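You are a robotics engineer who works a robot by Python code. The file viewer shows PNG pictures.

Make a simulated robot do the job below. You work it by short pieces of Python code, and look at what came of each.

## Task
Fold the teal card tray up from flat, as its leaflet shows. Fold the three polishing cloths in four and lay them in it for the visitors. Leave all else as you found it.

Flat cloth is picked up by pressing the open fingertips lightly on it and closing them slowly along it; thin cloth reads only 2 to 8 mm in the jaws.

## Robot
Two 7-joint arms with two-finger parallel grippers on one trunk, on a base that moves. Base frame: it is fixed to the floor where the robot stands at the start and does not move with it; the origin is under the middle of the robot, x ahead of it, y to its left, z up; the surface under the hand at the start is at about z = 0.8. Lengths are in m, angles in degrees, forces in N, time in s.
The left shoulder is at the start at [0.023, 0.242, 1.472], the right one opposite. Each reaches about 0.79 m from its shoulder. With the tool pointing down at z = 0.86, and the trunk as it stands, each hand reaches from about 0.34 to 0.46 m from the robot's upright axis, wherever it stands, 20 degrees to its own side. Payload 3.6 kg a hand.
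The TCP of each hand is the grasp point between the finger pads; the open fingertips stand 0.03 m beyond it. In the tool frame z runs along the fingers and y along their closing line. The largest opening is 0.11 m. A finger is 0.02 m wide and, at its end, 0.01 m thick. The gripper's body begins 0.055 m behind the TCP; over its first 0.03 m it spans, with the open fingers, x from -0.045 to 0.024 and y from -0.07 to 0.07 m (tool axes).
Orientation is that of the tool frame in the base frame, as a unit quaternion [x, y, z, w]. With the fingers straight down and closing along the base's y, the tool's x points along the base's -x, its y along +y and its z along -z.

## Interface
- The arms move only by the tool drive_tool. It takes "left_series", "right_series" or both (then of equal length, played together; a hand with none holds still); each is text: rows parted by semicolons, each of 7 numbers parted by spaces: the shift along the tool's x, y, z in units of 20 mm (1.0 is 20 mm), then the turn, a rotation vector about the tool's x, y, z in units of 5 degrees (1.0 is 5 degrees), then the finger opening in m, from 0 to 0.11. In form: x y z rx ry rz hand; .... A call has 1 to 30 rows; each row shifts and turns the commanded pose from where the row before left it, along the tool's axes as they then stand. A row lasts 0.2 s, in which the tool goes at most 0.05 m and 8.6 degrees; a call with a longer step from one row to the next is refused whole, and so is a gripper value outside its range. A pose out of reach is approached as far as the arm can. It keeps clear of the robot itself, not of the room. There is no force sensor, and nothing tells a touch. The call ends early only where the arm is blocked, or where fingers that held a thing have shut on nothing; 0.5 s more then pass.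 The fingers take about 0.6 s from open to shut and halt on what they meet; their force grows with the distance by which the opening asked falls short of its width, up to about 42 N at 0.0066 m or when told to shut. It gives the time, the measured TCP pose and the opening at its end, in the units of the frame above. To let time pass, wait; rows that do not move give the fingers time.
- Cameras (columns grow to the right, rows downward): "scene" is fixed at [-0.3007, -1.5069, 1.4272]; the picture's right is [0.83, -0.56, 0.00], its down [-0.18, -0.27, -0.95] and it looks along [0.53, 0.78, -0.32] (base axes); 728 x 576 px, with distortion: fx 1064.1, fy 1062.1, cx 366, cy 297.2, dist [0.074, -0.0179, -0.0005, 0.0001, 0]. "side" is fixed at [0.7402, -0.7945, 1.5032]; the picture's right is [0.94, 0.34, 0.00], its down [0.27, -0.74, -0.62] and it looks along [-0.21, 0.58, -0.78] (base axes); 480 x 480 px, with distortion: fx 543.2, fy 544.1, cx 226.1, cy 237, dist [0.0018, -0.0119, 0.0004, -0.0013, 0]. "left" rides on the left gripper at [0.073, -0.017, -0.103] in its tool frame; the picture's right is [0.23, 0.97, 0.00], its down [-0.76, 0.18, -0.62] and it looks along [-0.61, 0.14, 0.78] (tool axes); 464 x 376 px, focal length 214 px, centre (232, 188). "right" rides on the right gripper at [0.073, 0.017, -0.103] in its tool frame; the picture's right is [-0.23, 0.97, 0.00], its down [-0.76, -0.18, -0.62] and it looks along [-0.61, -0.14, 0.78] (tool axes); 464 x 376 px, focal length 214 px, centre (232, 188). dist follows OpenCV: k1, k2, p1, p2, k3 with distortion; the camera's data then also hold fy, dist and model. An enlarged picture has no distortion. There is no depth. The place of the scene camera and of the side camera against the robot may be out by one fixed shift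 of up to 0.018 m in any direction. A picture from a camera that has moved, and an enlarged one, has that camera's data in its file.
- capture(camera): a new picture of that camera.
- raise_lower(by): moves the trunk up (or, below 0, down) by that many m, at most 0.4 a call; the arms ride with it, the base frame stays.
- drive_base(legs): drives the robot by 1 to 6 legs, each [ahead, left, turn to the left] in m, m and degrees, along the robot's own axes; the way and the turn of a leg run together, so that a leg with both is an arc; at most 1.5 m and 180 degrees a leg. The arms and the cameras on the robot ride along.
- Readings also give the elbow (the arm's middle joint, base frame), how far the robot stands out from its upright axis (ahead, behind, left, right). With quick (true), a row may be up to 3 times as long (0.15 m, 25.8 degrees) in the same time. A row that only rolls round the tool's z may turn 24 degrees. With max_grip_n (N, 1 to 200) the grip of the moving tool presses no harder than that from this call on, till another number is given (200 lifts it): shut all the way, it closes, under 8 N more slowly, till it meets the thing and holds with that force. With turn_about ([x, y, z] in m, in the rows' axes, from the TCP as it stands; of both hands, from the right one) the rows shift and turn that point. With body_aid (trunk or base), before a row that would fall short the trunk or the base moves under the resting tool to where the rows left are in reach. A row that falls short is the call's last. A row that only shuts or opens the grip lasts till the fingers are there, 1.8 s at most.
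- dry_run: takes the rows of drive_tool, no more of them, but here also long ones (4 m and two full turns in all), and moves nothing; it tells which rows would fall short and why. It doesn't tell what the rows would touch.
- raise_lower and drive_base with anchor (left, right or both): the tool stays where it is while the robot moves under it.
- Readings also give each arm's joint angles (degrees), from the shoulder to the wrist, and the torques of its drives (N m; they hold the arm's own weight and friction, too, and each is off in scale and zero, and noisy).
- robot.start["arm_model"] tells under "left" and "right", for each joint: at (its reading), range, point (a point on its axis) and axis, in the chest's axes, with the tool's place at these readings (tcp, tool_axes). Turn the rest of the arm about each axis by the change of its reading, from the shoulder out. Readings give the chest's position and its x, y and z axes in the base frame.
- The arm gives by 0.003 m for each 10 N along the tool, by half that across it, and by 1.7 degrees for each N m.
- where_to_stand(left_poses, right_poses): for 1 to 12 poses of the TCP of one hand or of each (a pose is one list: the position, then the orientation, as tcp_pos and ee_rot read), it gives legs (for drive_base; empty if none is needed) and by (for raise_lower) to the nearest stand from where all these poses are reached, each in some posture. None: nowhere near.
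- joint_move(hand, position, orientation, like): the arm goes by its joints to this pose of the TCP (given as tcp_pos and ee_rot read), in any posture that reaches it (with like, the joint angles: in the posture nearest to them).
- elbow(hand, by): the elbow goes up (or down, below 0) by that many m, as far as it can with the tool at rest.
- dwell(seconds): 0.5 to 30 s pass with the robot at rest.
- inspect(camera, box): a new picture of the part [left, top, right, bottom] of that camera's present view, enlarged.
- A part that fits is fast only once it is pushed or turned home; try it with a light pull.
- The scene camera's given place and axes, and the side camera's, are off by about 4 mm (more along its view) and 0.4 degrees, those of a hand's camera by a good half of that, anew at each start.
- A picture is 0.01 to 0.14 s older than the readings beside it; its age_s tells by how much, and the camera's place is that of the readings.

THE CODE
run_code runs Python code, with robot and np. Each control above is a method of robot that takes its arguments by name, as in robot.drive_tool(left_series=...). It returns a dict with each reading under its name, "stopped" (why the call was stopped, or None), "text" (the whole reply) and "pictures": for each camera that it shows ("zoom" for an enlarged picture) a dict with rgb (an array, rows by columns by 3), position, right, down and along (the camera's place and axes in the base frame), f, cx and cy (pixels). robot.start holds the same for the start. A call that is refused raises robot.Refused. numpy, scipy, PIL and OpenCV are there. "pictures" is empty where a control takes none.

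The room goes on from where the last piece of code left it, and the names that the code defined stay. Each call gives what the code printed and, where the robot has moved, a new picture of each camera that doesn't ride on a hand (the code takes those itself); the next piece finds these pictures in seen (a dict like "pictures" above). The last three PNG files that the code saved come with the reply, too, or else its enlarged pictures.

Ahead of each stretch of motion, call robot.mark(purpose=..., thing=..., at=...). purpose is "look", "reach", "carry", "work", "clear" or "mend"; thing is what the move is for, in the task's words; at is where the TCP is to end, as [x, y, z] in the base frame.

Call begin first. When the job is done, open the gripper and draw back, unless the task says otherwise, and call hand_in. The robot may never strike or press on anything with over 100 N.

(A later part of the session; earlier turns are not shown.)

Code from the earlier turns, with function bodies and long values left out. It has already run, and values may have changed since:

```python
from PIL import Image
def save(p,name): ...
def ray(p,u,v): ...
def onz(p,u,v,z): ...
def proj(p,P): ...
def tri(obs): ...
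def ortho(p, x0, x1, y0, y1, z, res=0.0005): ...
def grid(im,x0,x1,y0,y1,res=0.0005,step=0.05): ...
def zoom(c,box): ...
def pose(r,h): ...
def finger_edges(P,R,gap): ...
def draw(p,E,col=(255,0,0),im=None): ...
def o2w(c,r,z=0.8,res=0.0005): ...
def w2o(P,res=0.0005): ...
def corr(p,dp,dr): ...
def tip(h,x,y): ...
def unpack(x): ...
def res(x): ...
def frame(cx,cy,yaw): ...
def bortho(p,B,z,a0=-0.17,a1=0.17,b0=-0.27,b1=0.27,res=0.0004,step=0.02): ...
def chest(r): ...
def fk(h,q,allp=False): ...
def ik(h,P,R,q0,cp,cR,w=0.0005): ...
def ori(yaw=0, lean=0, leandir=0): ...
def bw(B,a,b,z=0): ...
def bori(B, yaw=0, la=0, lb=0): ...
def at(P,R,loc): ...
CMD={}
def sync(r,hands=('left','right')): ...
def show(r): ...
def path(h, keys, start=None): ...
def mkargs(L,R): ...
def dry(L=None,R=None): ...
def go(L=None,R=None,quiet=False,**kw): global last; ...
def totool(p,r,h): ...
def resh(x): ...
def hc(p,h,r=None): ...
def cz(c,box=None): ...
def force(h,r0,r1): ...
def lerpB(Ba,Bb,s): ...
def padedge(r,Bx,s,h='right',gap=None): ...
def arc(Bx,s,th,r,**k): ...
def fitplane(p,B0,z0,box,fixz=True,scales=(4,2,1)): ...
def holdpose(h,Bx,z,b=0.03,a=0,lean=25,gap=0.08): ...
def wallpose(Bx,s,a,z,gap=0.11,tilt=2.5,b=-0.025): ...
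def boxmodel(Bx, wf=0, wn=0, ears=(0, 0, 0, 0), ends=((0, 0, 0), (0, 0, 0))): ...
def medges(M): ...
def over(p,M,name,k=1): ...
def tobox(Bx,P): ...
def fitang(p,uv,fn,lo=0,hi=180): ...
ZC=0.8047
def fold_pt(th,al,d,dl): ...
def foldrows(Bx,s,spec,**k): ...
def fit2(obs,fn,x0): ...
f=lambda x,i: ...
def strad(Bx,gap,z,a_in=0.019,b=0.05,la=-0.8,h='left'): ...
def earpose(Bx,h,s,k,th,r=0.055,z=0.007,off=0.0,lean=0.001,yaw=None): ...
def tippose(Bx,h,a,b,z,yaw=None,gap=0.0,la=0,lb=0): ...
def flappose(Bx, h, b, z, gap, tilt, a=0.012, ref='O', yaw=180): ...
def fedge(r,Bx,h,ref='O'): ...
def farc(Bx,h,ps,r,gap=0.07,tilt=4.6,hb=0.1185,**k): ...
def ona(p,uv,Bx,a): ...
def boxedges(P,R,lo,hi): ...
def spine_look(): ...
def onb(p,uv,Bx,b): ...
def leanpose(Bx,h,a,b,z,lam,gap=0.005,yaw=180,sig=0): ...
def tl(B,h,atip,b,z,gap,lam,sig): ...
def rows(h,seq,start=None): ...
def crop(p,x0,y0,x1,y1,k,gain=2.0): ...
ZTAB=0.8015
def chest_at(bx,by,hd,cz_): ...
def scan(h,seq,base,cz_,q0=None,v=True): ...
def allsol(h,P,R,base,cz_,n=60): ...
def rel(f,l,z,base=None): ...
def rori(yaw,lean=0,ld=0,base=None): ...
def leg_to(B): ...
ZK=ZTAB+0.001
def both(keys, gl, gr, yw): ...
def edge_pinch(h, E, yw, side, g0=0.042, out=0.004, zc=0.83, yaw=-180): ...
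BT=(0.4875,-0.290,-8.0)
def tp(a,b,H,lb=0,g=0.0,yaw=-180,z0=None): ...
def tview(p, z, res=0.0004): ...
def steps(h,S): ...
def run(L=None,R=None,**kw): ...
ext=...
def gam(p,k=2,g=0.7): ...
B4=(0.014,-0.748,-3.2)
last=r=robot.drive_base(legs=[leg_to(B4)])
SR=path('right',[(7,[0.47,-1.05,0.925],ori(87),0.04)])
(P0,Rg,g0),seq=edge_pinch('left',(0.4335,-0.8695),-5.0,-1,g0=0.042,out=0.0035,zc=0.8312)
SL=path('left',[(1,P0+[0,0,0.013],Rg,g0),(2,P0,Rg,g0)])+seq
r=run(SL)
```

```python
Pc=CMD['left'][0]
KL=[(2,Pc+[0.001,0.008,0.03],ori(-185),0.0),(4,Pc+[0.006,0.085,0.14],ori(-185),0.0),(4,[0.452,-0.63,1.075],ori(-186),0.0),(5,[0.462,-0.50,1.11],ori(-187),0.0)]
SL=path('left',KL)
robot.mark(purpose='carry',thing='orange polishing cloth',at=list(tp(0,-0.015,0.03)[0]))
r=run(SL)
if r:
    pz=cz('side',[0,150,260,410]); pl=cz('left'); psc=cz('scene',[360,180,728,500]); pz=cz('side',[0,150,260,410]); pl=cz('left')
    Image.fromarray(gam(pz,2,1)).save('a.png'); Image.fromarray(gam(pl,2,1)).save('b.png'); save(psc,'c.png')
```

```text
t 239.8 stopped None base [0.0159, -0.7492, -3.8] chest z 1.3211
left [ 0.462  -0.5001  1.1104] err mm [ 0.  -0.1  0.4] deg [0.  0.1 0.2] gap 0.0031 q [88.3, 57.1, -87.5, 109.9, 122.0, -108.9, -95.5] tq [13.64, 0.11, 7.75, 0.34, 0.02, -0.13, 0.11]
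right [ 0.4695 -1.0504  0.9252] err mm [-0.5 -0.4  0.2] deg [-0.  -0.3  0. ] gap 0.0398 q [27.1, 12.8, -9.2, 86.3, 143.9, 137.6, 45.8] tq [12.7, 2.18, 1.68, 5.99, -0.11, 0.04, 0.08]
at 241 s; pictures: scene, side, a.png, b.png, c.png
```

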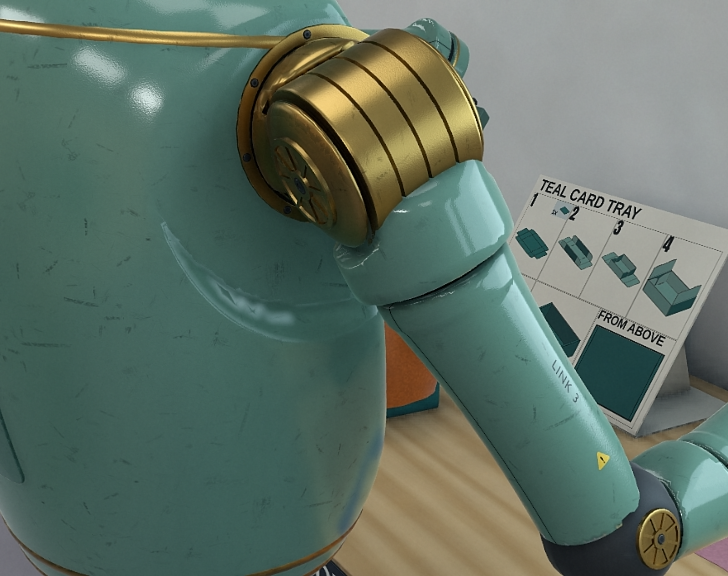

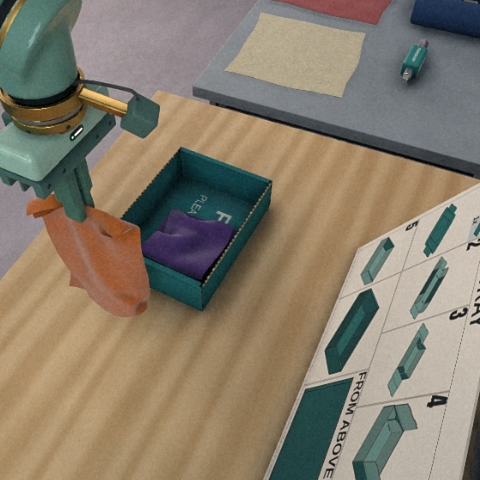

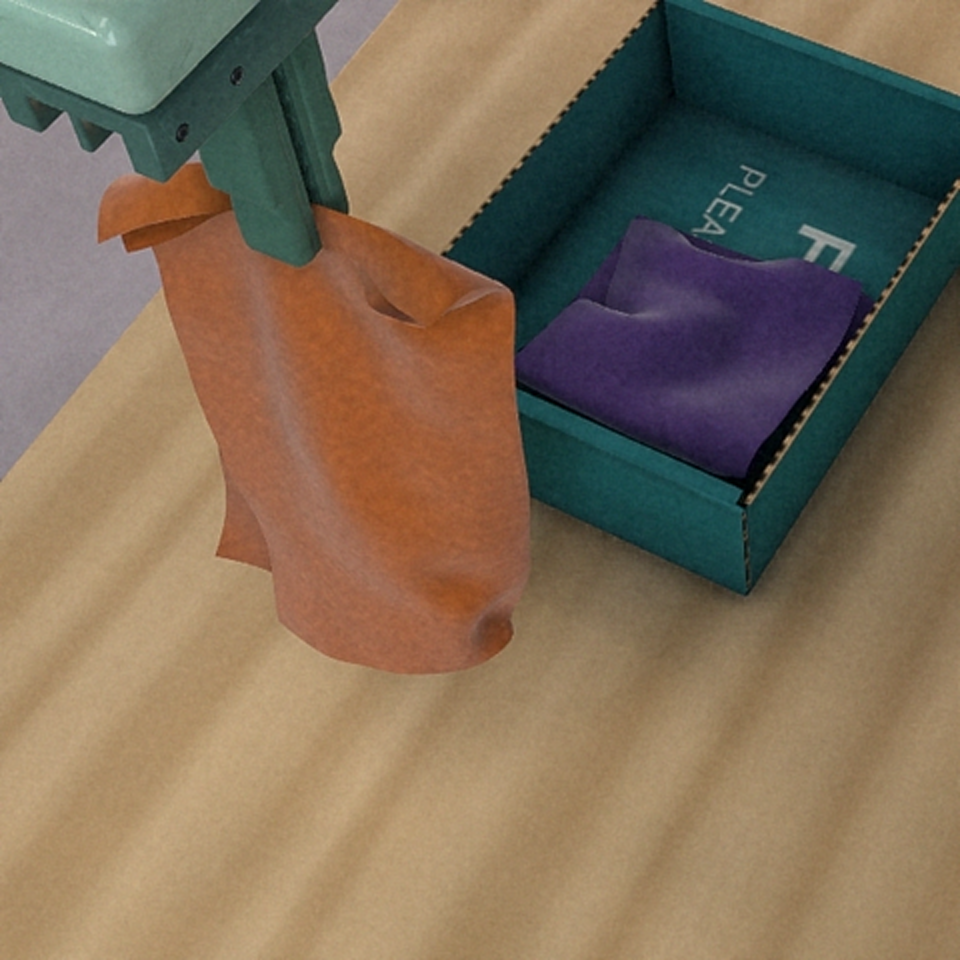

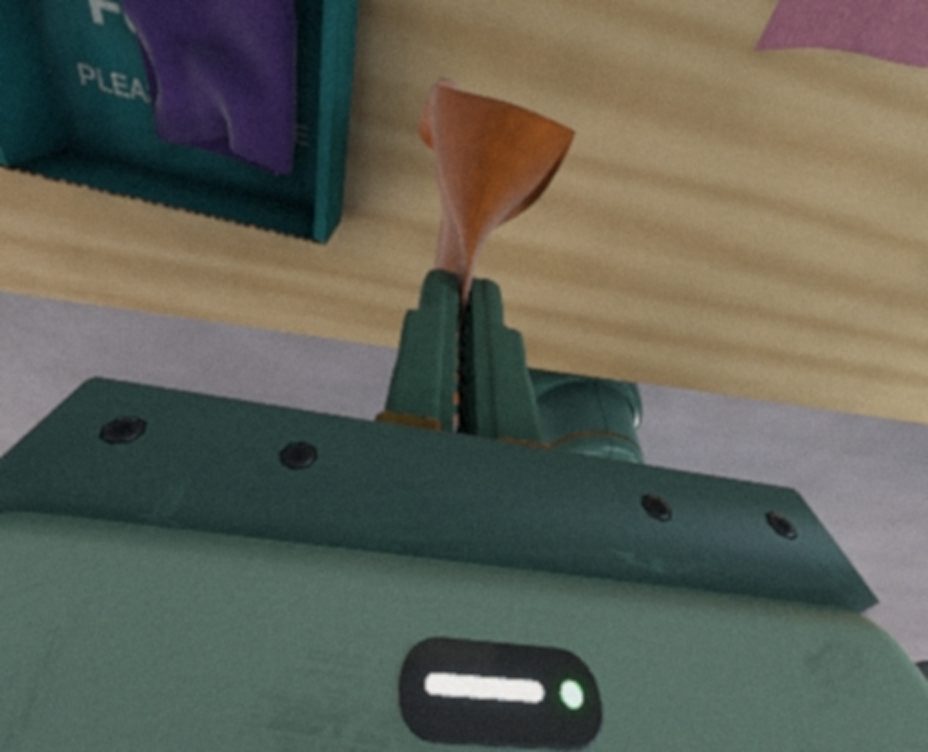

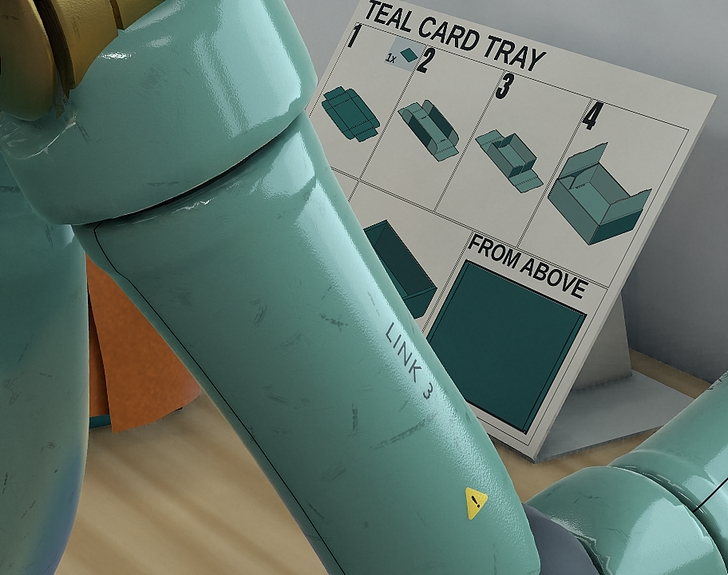

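```python
pz2=cz('side',[50,240,170,340]); Image.fromarray(gam(pz2,2,0.8)).save('a.png')
psc2=cz('scene',[385,330,485,430]); Image.fromarray(gam(psc2,1.3,0.8)).save('b.png')
pl2=cz('left',[180,20,310,150]); Image.fromarray(gam(pl2,2,0.8)).save('c.png')
pr=cz('right'); 
print(tri([(pz,140,310),(psc,112,432)]),tri([(pz,109,277),(psc,90,417)]))
```

```text
(array([ 0.415 , -0.5196,  0.8589]), [np.float64(0.00132471053153737), np.float64(0.0013247105315374271)]) (array([ 0.3934, -0.5162,  0.8784]), [np.float64(0.006474018123393015), np.float64(0.006474018123393012)])
at 242 s; pictures: a.png, b.png, c.png
```

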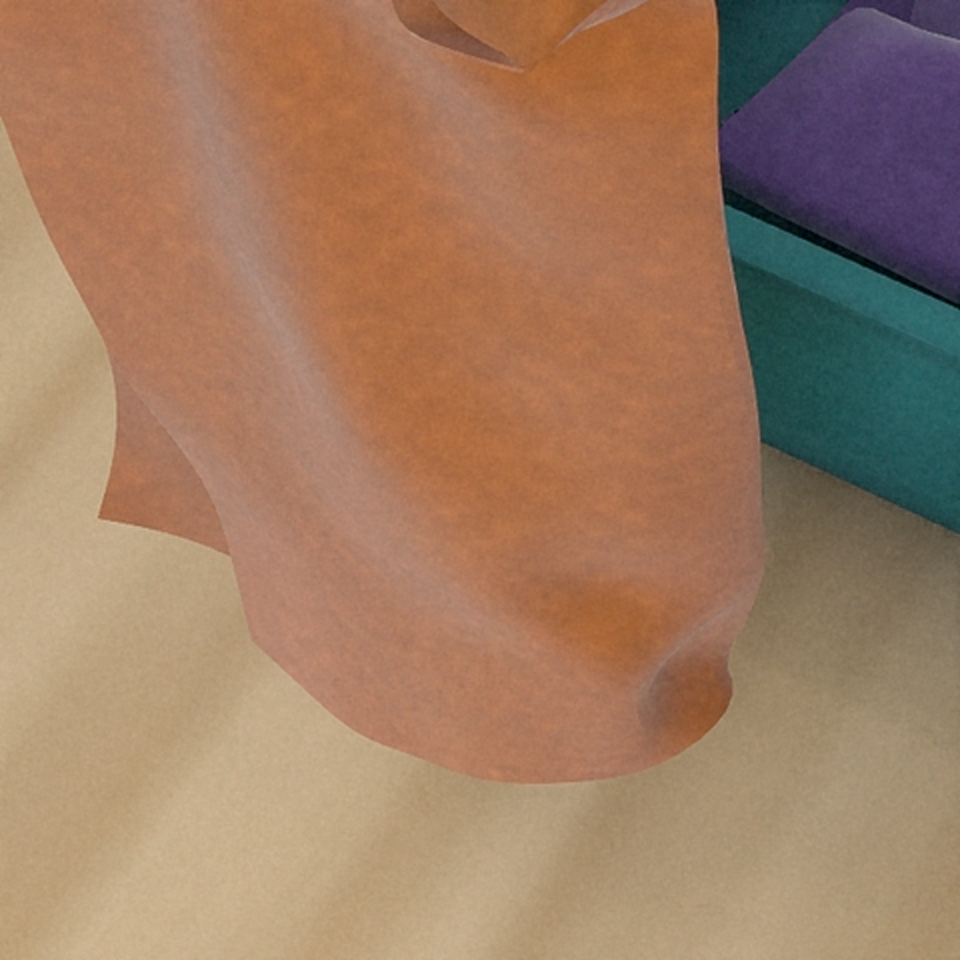

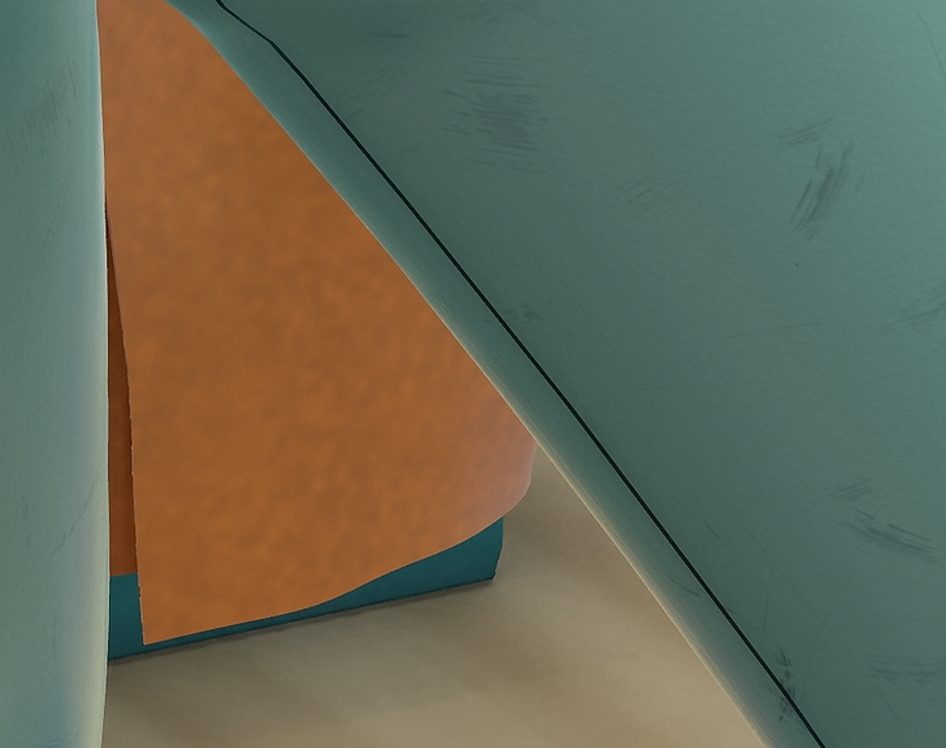

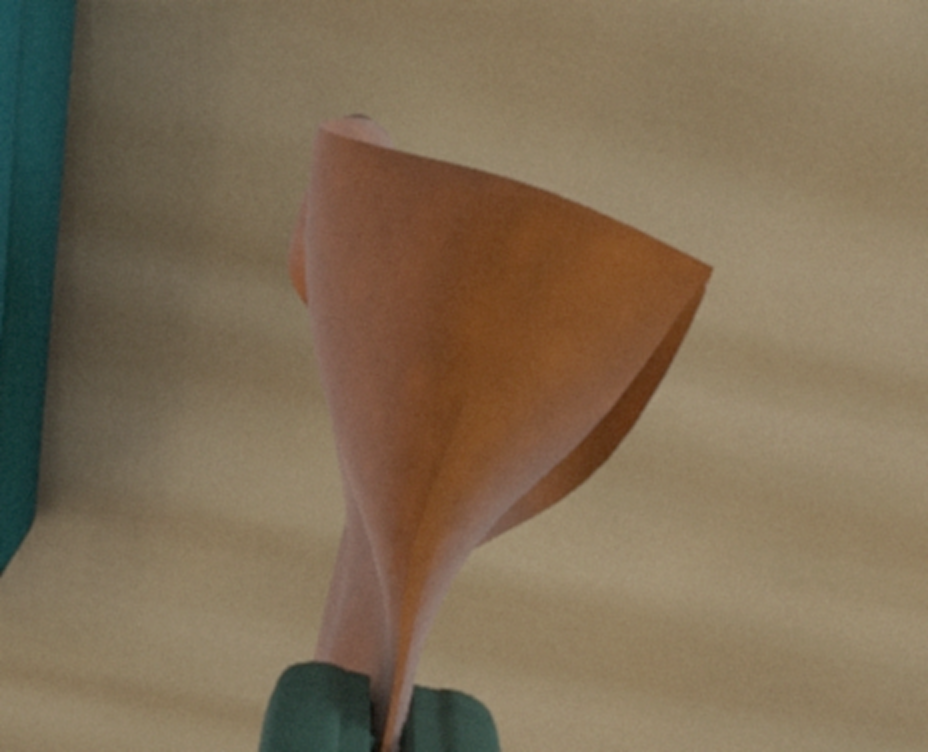

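```python
a0=-0.002
KC=[(3,*tp(a0,-0.15,0.31,yaw=-179)),(3,*tp(a0,-0.088,0.305,yaw=-179)),(3,*tp(a0,-0.08,0.26,yaw=-179))]
KZ1=[(1,*tp(a0,-0.069,0.244,yaw=-179)),(2,*tp(a0,-0.036,0.226,yaw=-179)),(2,*tp(a0,0.003,0.196,yaw=-178)),(2,*tp(a0,0.043,0.157,yaw=-177)),(3,*tp(a0,0.076,0.12,yaw=-177))]
SL=path('left',KC+KZ1)
r=run(SL)
if r:
    pl=cz('left'); pz=cz('side',[80,130,290,340]); Image.fromarray(gam(pz,2,0.8)).save('c.png'); Image.fromarray(gam(pl,2,0.8)).save('b.png')
    Image.fromarray(np.hstack([tview(pl,ZC+0.012),tview(pz,ZC+0.012)])).save('a.png')
```

```text
t 246.1 stopped None base [0.0159, -0.7492, -3.8] chest z 1.3219
left [ 0.4966 -0.2142  0.9544] err mm [ 0.5  0.3 -0.3] deg [ 0.  0. -0.] gap 0.0031 q [65.2, 64.6, -82.4, 60.1, 111.9, -81.5, -163.2] tq [12.22, 6.45, 6.09, 0.0, -0.02, 0.04, 0.11]
right [ 0.4696 -1.0505  0.9252] err mm [-0.4 -0.5  0.2] deg [-0.  -0.3  0. ] gap 0.0398 q [27.0, 12.7, -9.1, 86.1, 143.9, 137.4, 45.8] tq [12.76, 1.89, 2.1, 5.77, -0.1, 0.04, 0.07]
at 246 s; pictures: scene, side, c.png, b.png, a.png
```

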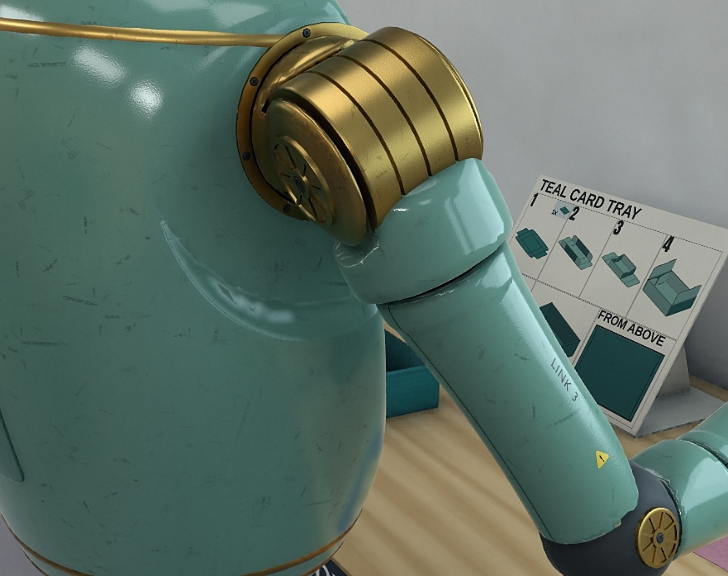

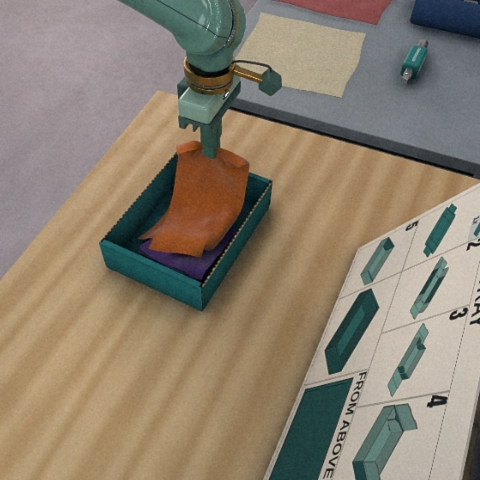

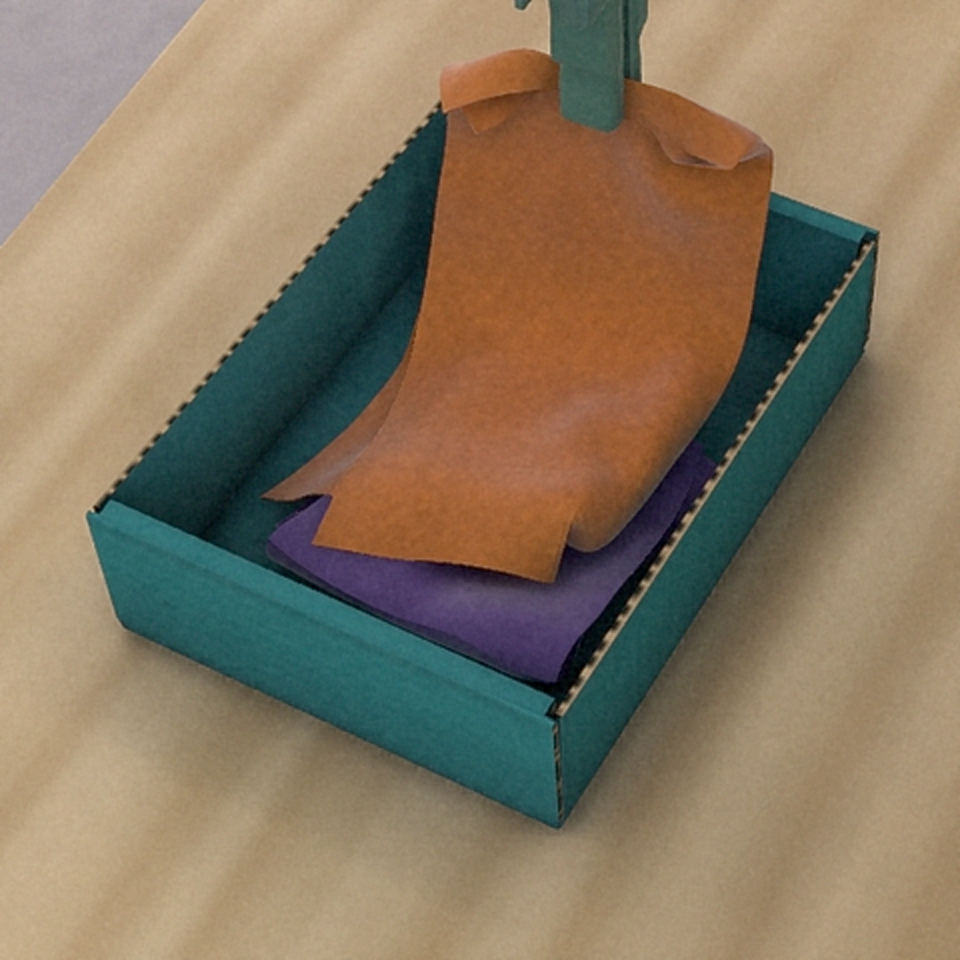

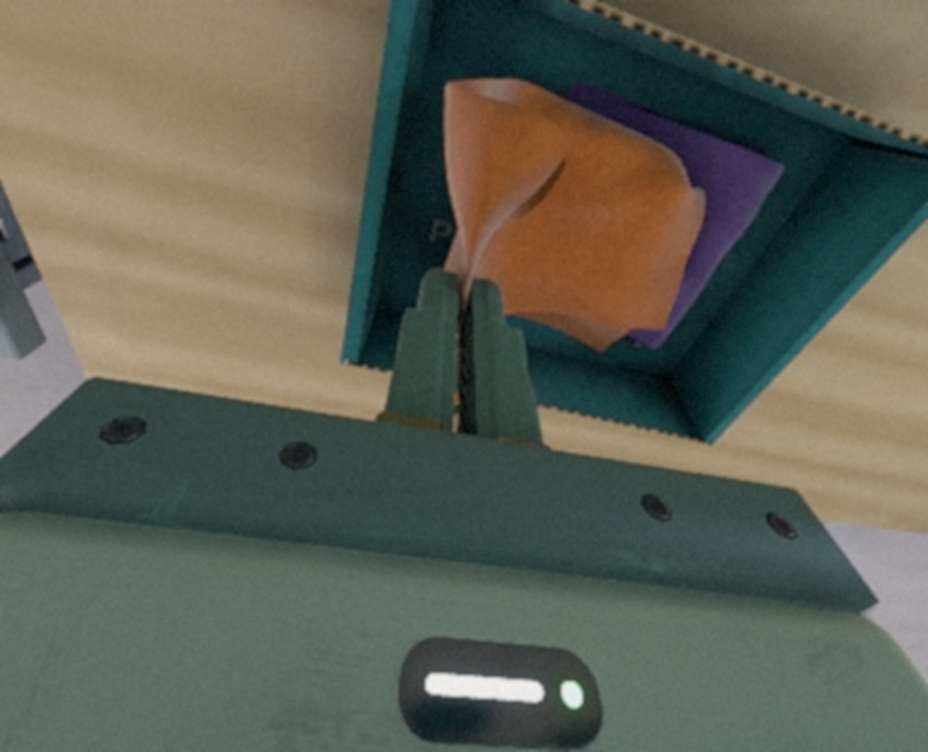

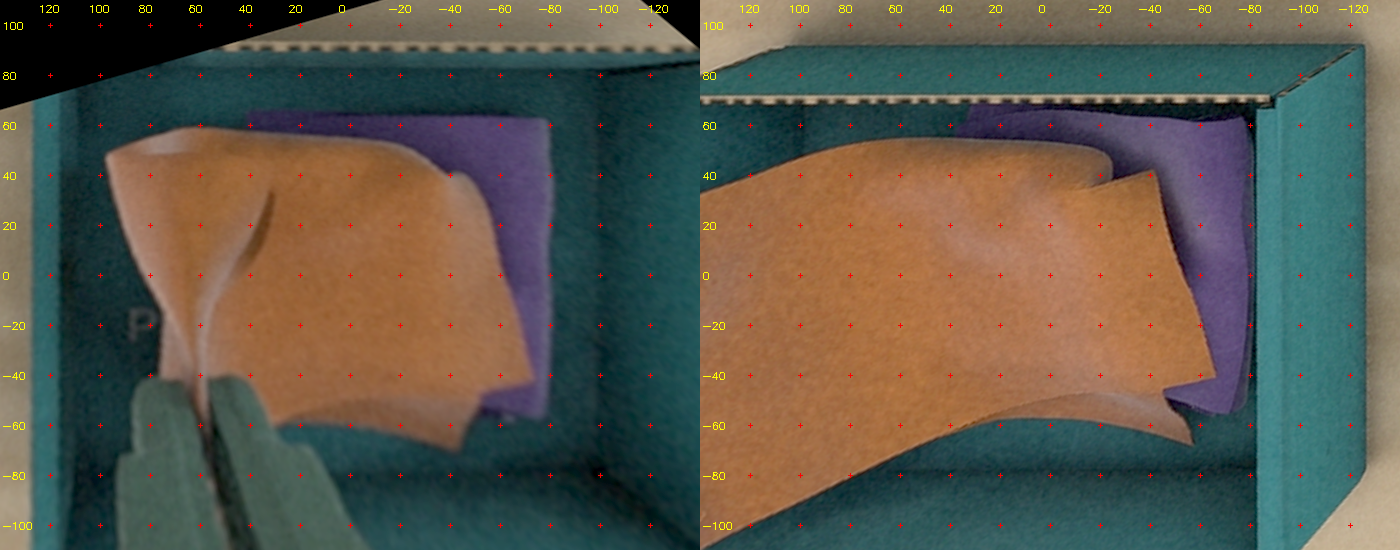

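```python
Image.fromarray(gam(cz('side',[175,215,235,275]),2,0.8)).save('a.png')
Image.fromarray(gam(cz('left',[280,40,400,190]),2,0.8)).save('b.png')
Image.fromarray(gam(cz('side',[130,205,190,265]),2,0.8)).save('c.png')
print(tobox(BT,tri([(pz,315/2,544/2),(pl,665/2,330/2)])[0]),tobox(BT,tri([(pz,262/2,497/2),(pl,600/2,352/2)])[0]),tobox(BT,tri([(pz,555/2,582/2),(pl,702/2,190/2)])[0]))
```

```text
[-0.0372 -0.0697  0.0199] [-0.0757 -0.0492  0.0002] [ 0.0424 -0.0429  0.0157]
at 246 s; pictures: a.png, b.png, c.png
```

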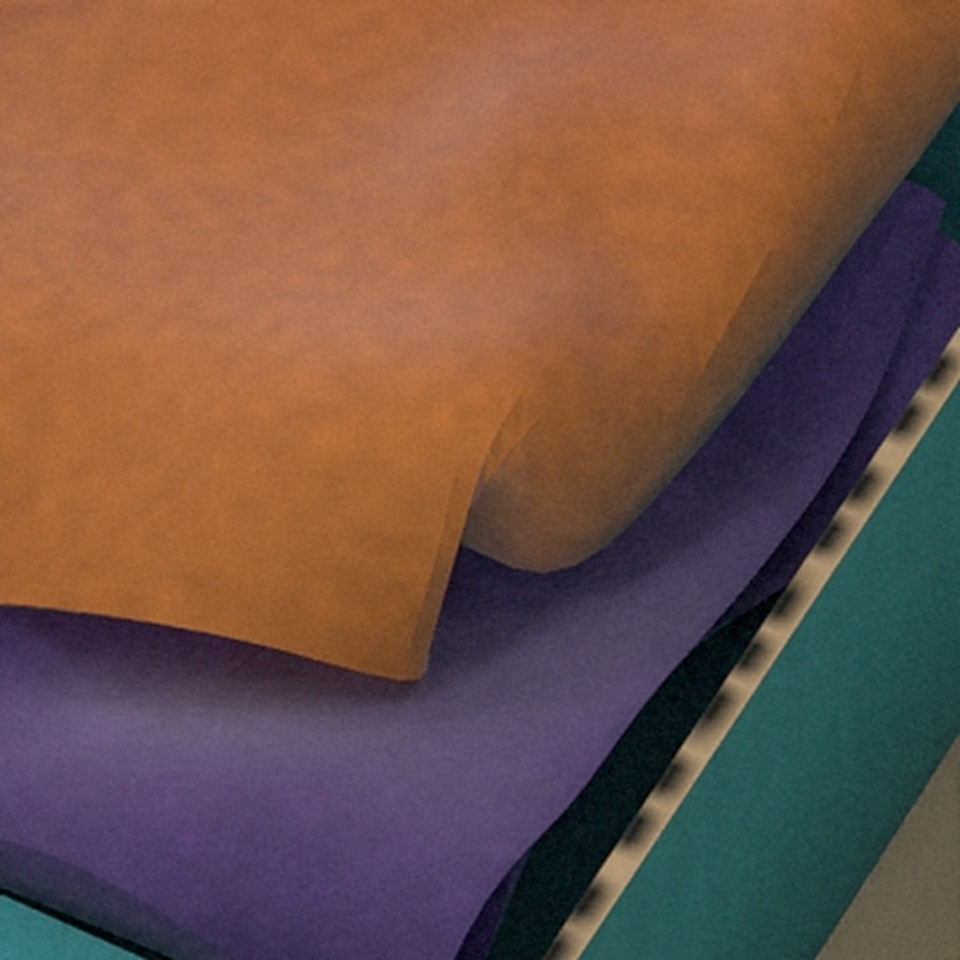

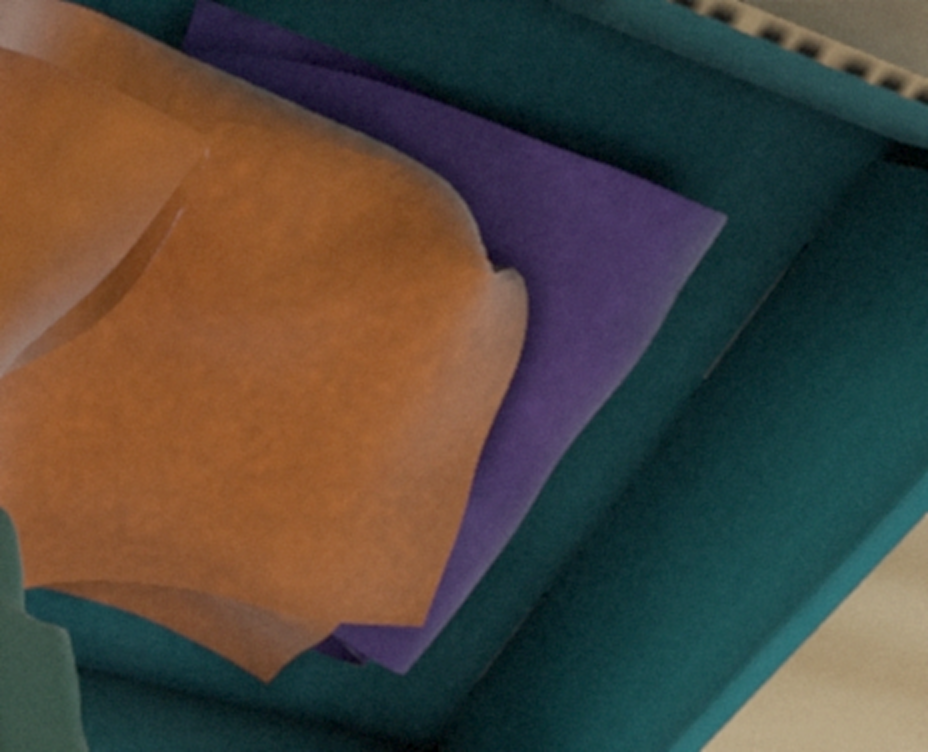

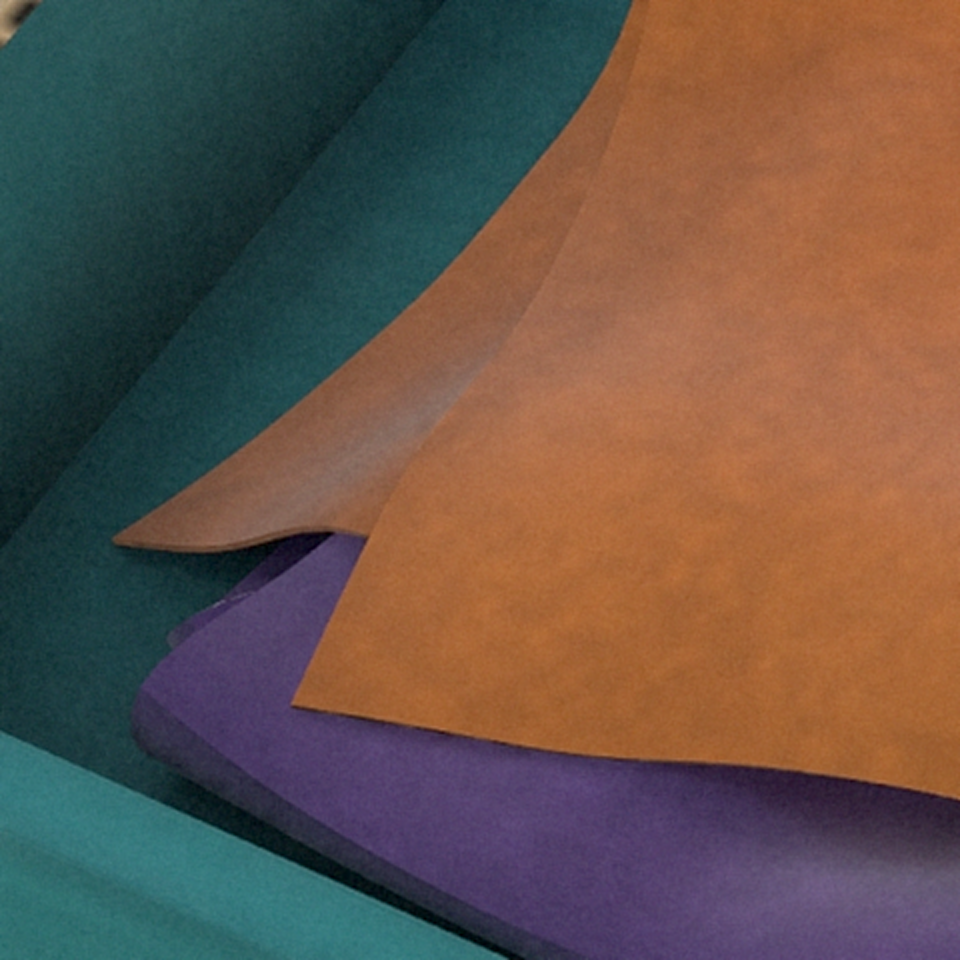

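```python
def ttp(x,y,H,yaw=-184,g=0.0,lb=0):
    R=ori(yaw,lb,90+(yaw+180)); return at(np.array([x,y,ZTAB+H]),R,[0,0,0.03]),R,g
KO=[(2,*tp(a0,0.04,0.168,yaw=-177)),(3,*tp(a0,-0.03,0.25,yaw=-177)),(2,*tp(a0,-0.07,0.305,yaw=-177)),(3,*tp(a0-0.005,-0.16,0.315,yaw=-177)),(5,*ttp(0.425,-0.585,0.262))]
KD=[(2,*ttp(0.424,-0.605,0.226)),(2,*ttp(0.422,-0.645,0.20)),(2,*ttp(0.419,-0.70,0.155)),(2,*ttp(0.416,-0.755,0.105)),(2,*ttp(0.413,-0.805,0.058)),(2,*ttp(0.411,-0.842,0.022)),(2,*ttp(0.410,-0.852,0.007))]
SL=path('left',KO+KD)
robot.mark(purpose='mend',thing='orange polishing cloth',at=list(SL[-1][0]))
r=run(SL)
if r:
    pl=cz('left'); Image.fromarray(gam(pl,2,0.8)).save('b.png')
    Image.fromarray(gam(cz('side',[0,360,140,480]),2,0.9)).save('c.png')
    Image.fromarray(gam(cz('side',[80,130,290,340]),2,0.8)).save('a.png')
```

```text
t 252.2 stopped None base [0.0159, -0.7492, -3.8] chest z 1.3226
left [ 0.4097 -0.8526  0.8388] err mm [-0.3 -0.6  0.3] deg [0.  0.  0.1] gap 0.003 q [57.3, -9.6, -96.4, 52.6, 84.3, -82.7, -87.1] tq [13.65, -4.35, 5.09, 2.6, -0.04, 0.06, 0.14]
right [ 0.4696 -1.0509  0.9251] err mm [-0.4 -0.9  0.1] deg [-0.  -0.3  0. ] gap 0.0398 q [27.0, 12.6, -9.0, 86.0, 143.9, 137.2, 45.9] tq [12.31, 1.63, 2.09, 5.83, -0.04, 0.06, 0.09]
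at 252 s; pictures: scene, side, b.png, c.png, a.png
```

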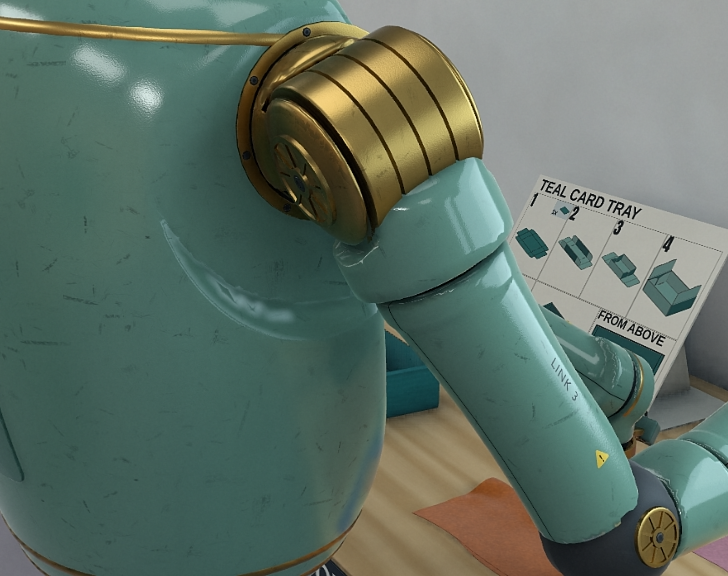

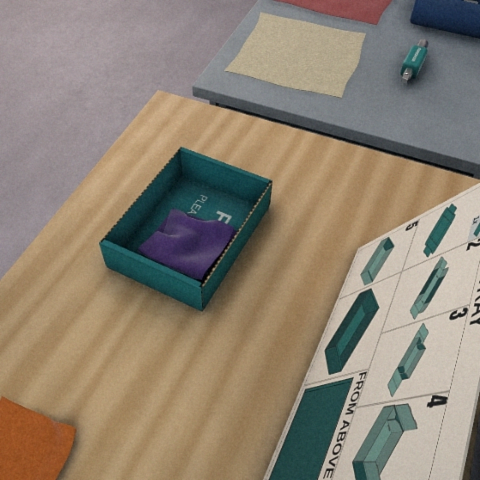

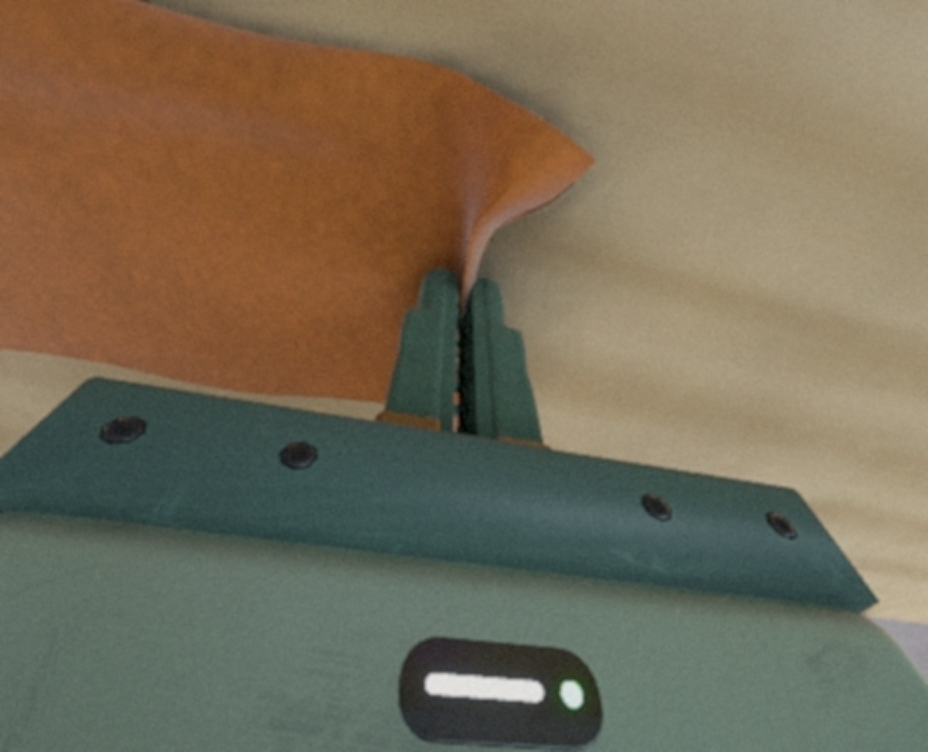

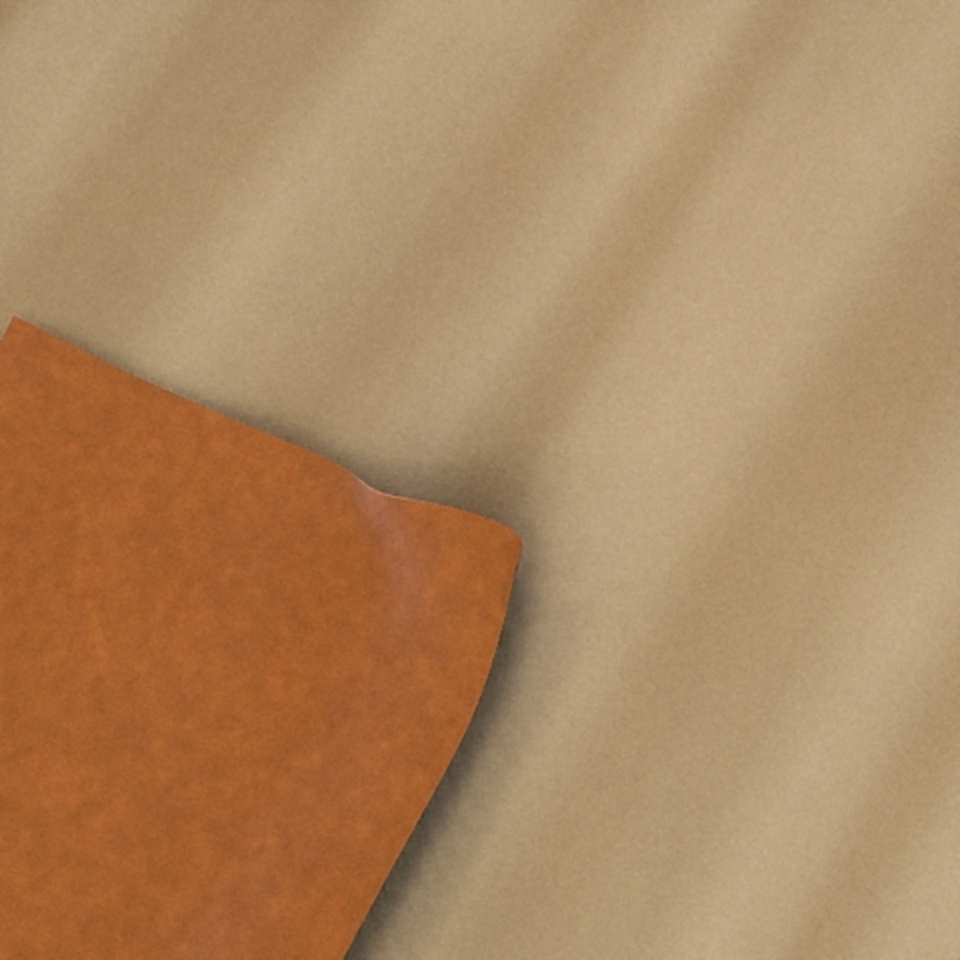

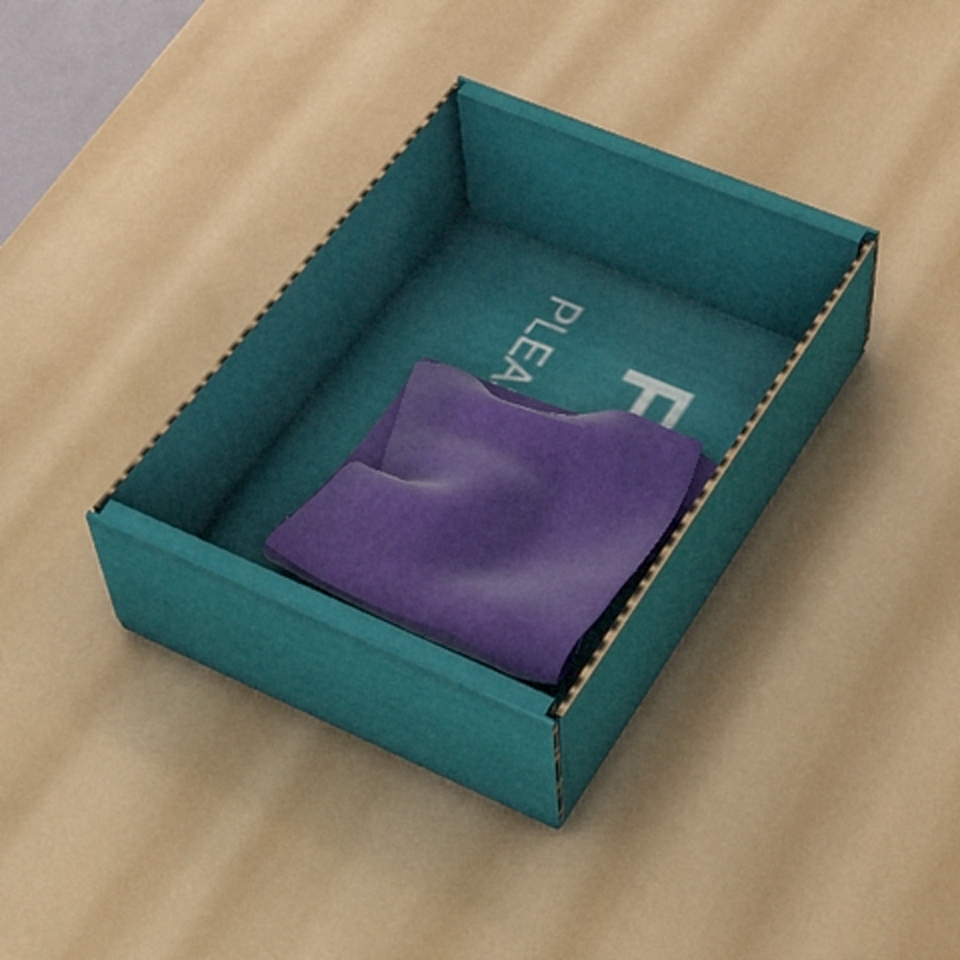

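```python
KR=[(1,*ttp(0.410,-0.856,0.008,g=0.014)),(1,*ttp(0.409,-0.862,0.010,g=0.028)),(1,*ttp(0.409,-0.866,0.022,-182,g=0.036)),(1,*ttp(0.408,-0.86,0.05,-176,g=0.036))]
SL=path('left',KR+[(11,[0.385,-0.67,0.905],ori(-94),0.034)])
SR=path('right',[(7,None,None,None),(8,[0.378,-0.86,0.905],ori(86),0.034)])
robot.mark(purpose='mend',thing='orange polishing cloth',at=list(SL[-1][0]))
r=run(SL,SR)
if r:
    pl=cz('left'); pr=cz('right')
    Image.fromarray(np.hstack([pl['rgb'],pr['rgb']])).resize((1856,752),Image.LANCZOS).save('b.png')
    ext=(0.28,0.54,-0.93,-0.58)
    Image.fromarray(np.hstack([grid(ortho(p,*ext,ZK+0.001,0.0005),*ext,0.0005,0.05) for p in (pl,pr)])).save('c.png')
    Image.fromarray(gam(cz('left',[100,0,340,195]),2,0.8)).save('a.png')
```

```text
t 255.9 stopped None base [0.016, -0.7493, -3.8] chest z 1.3215
left [ 0.3855 -0.6718  0.9051] err mm [ 0.5 -1.8  0.1] deg [-0.1 -0.1  0. ] gap 0.033 q [64.1, 29.2, -97.3, 103.2, 86.3, -90.6, 15.8] tq [13.32, -0.16, 6.38, 2.27, 0.12, -0.18, 0.04]
right [ 0.3781 -0.8613  0.9055] err mm [ 0.1 -1.3  0.5] deg [-0.1 -0.2 -0.1] gap 0.0338 q [14.4, 0.1, -29.0, 101.2, 128.6, 144.1, 64.1] tq [9.1, -3.32, 0.87, 5.89, 0.01, 0.07, 0.03]
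at 256 s; pictures: scene, side, b.png, c.png, a.png
```

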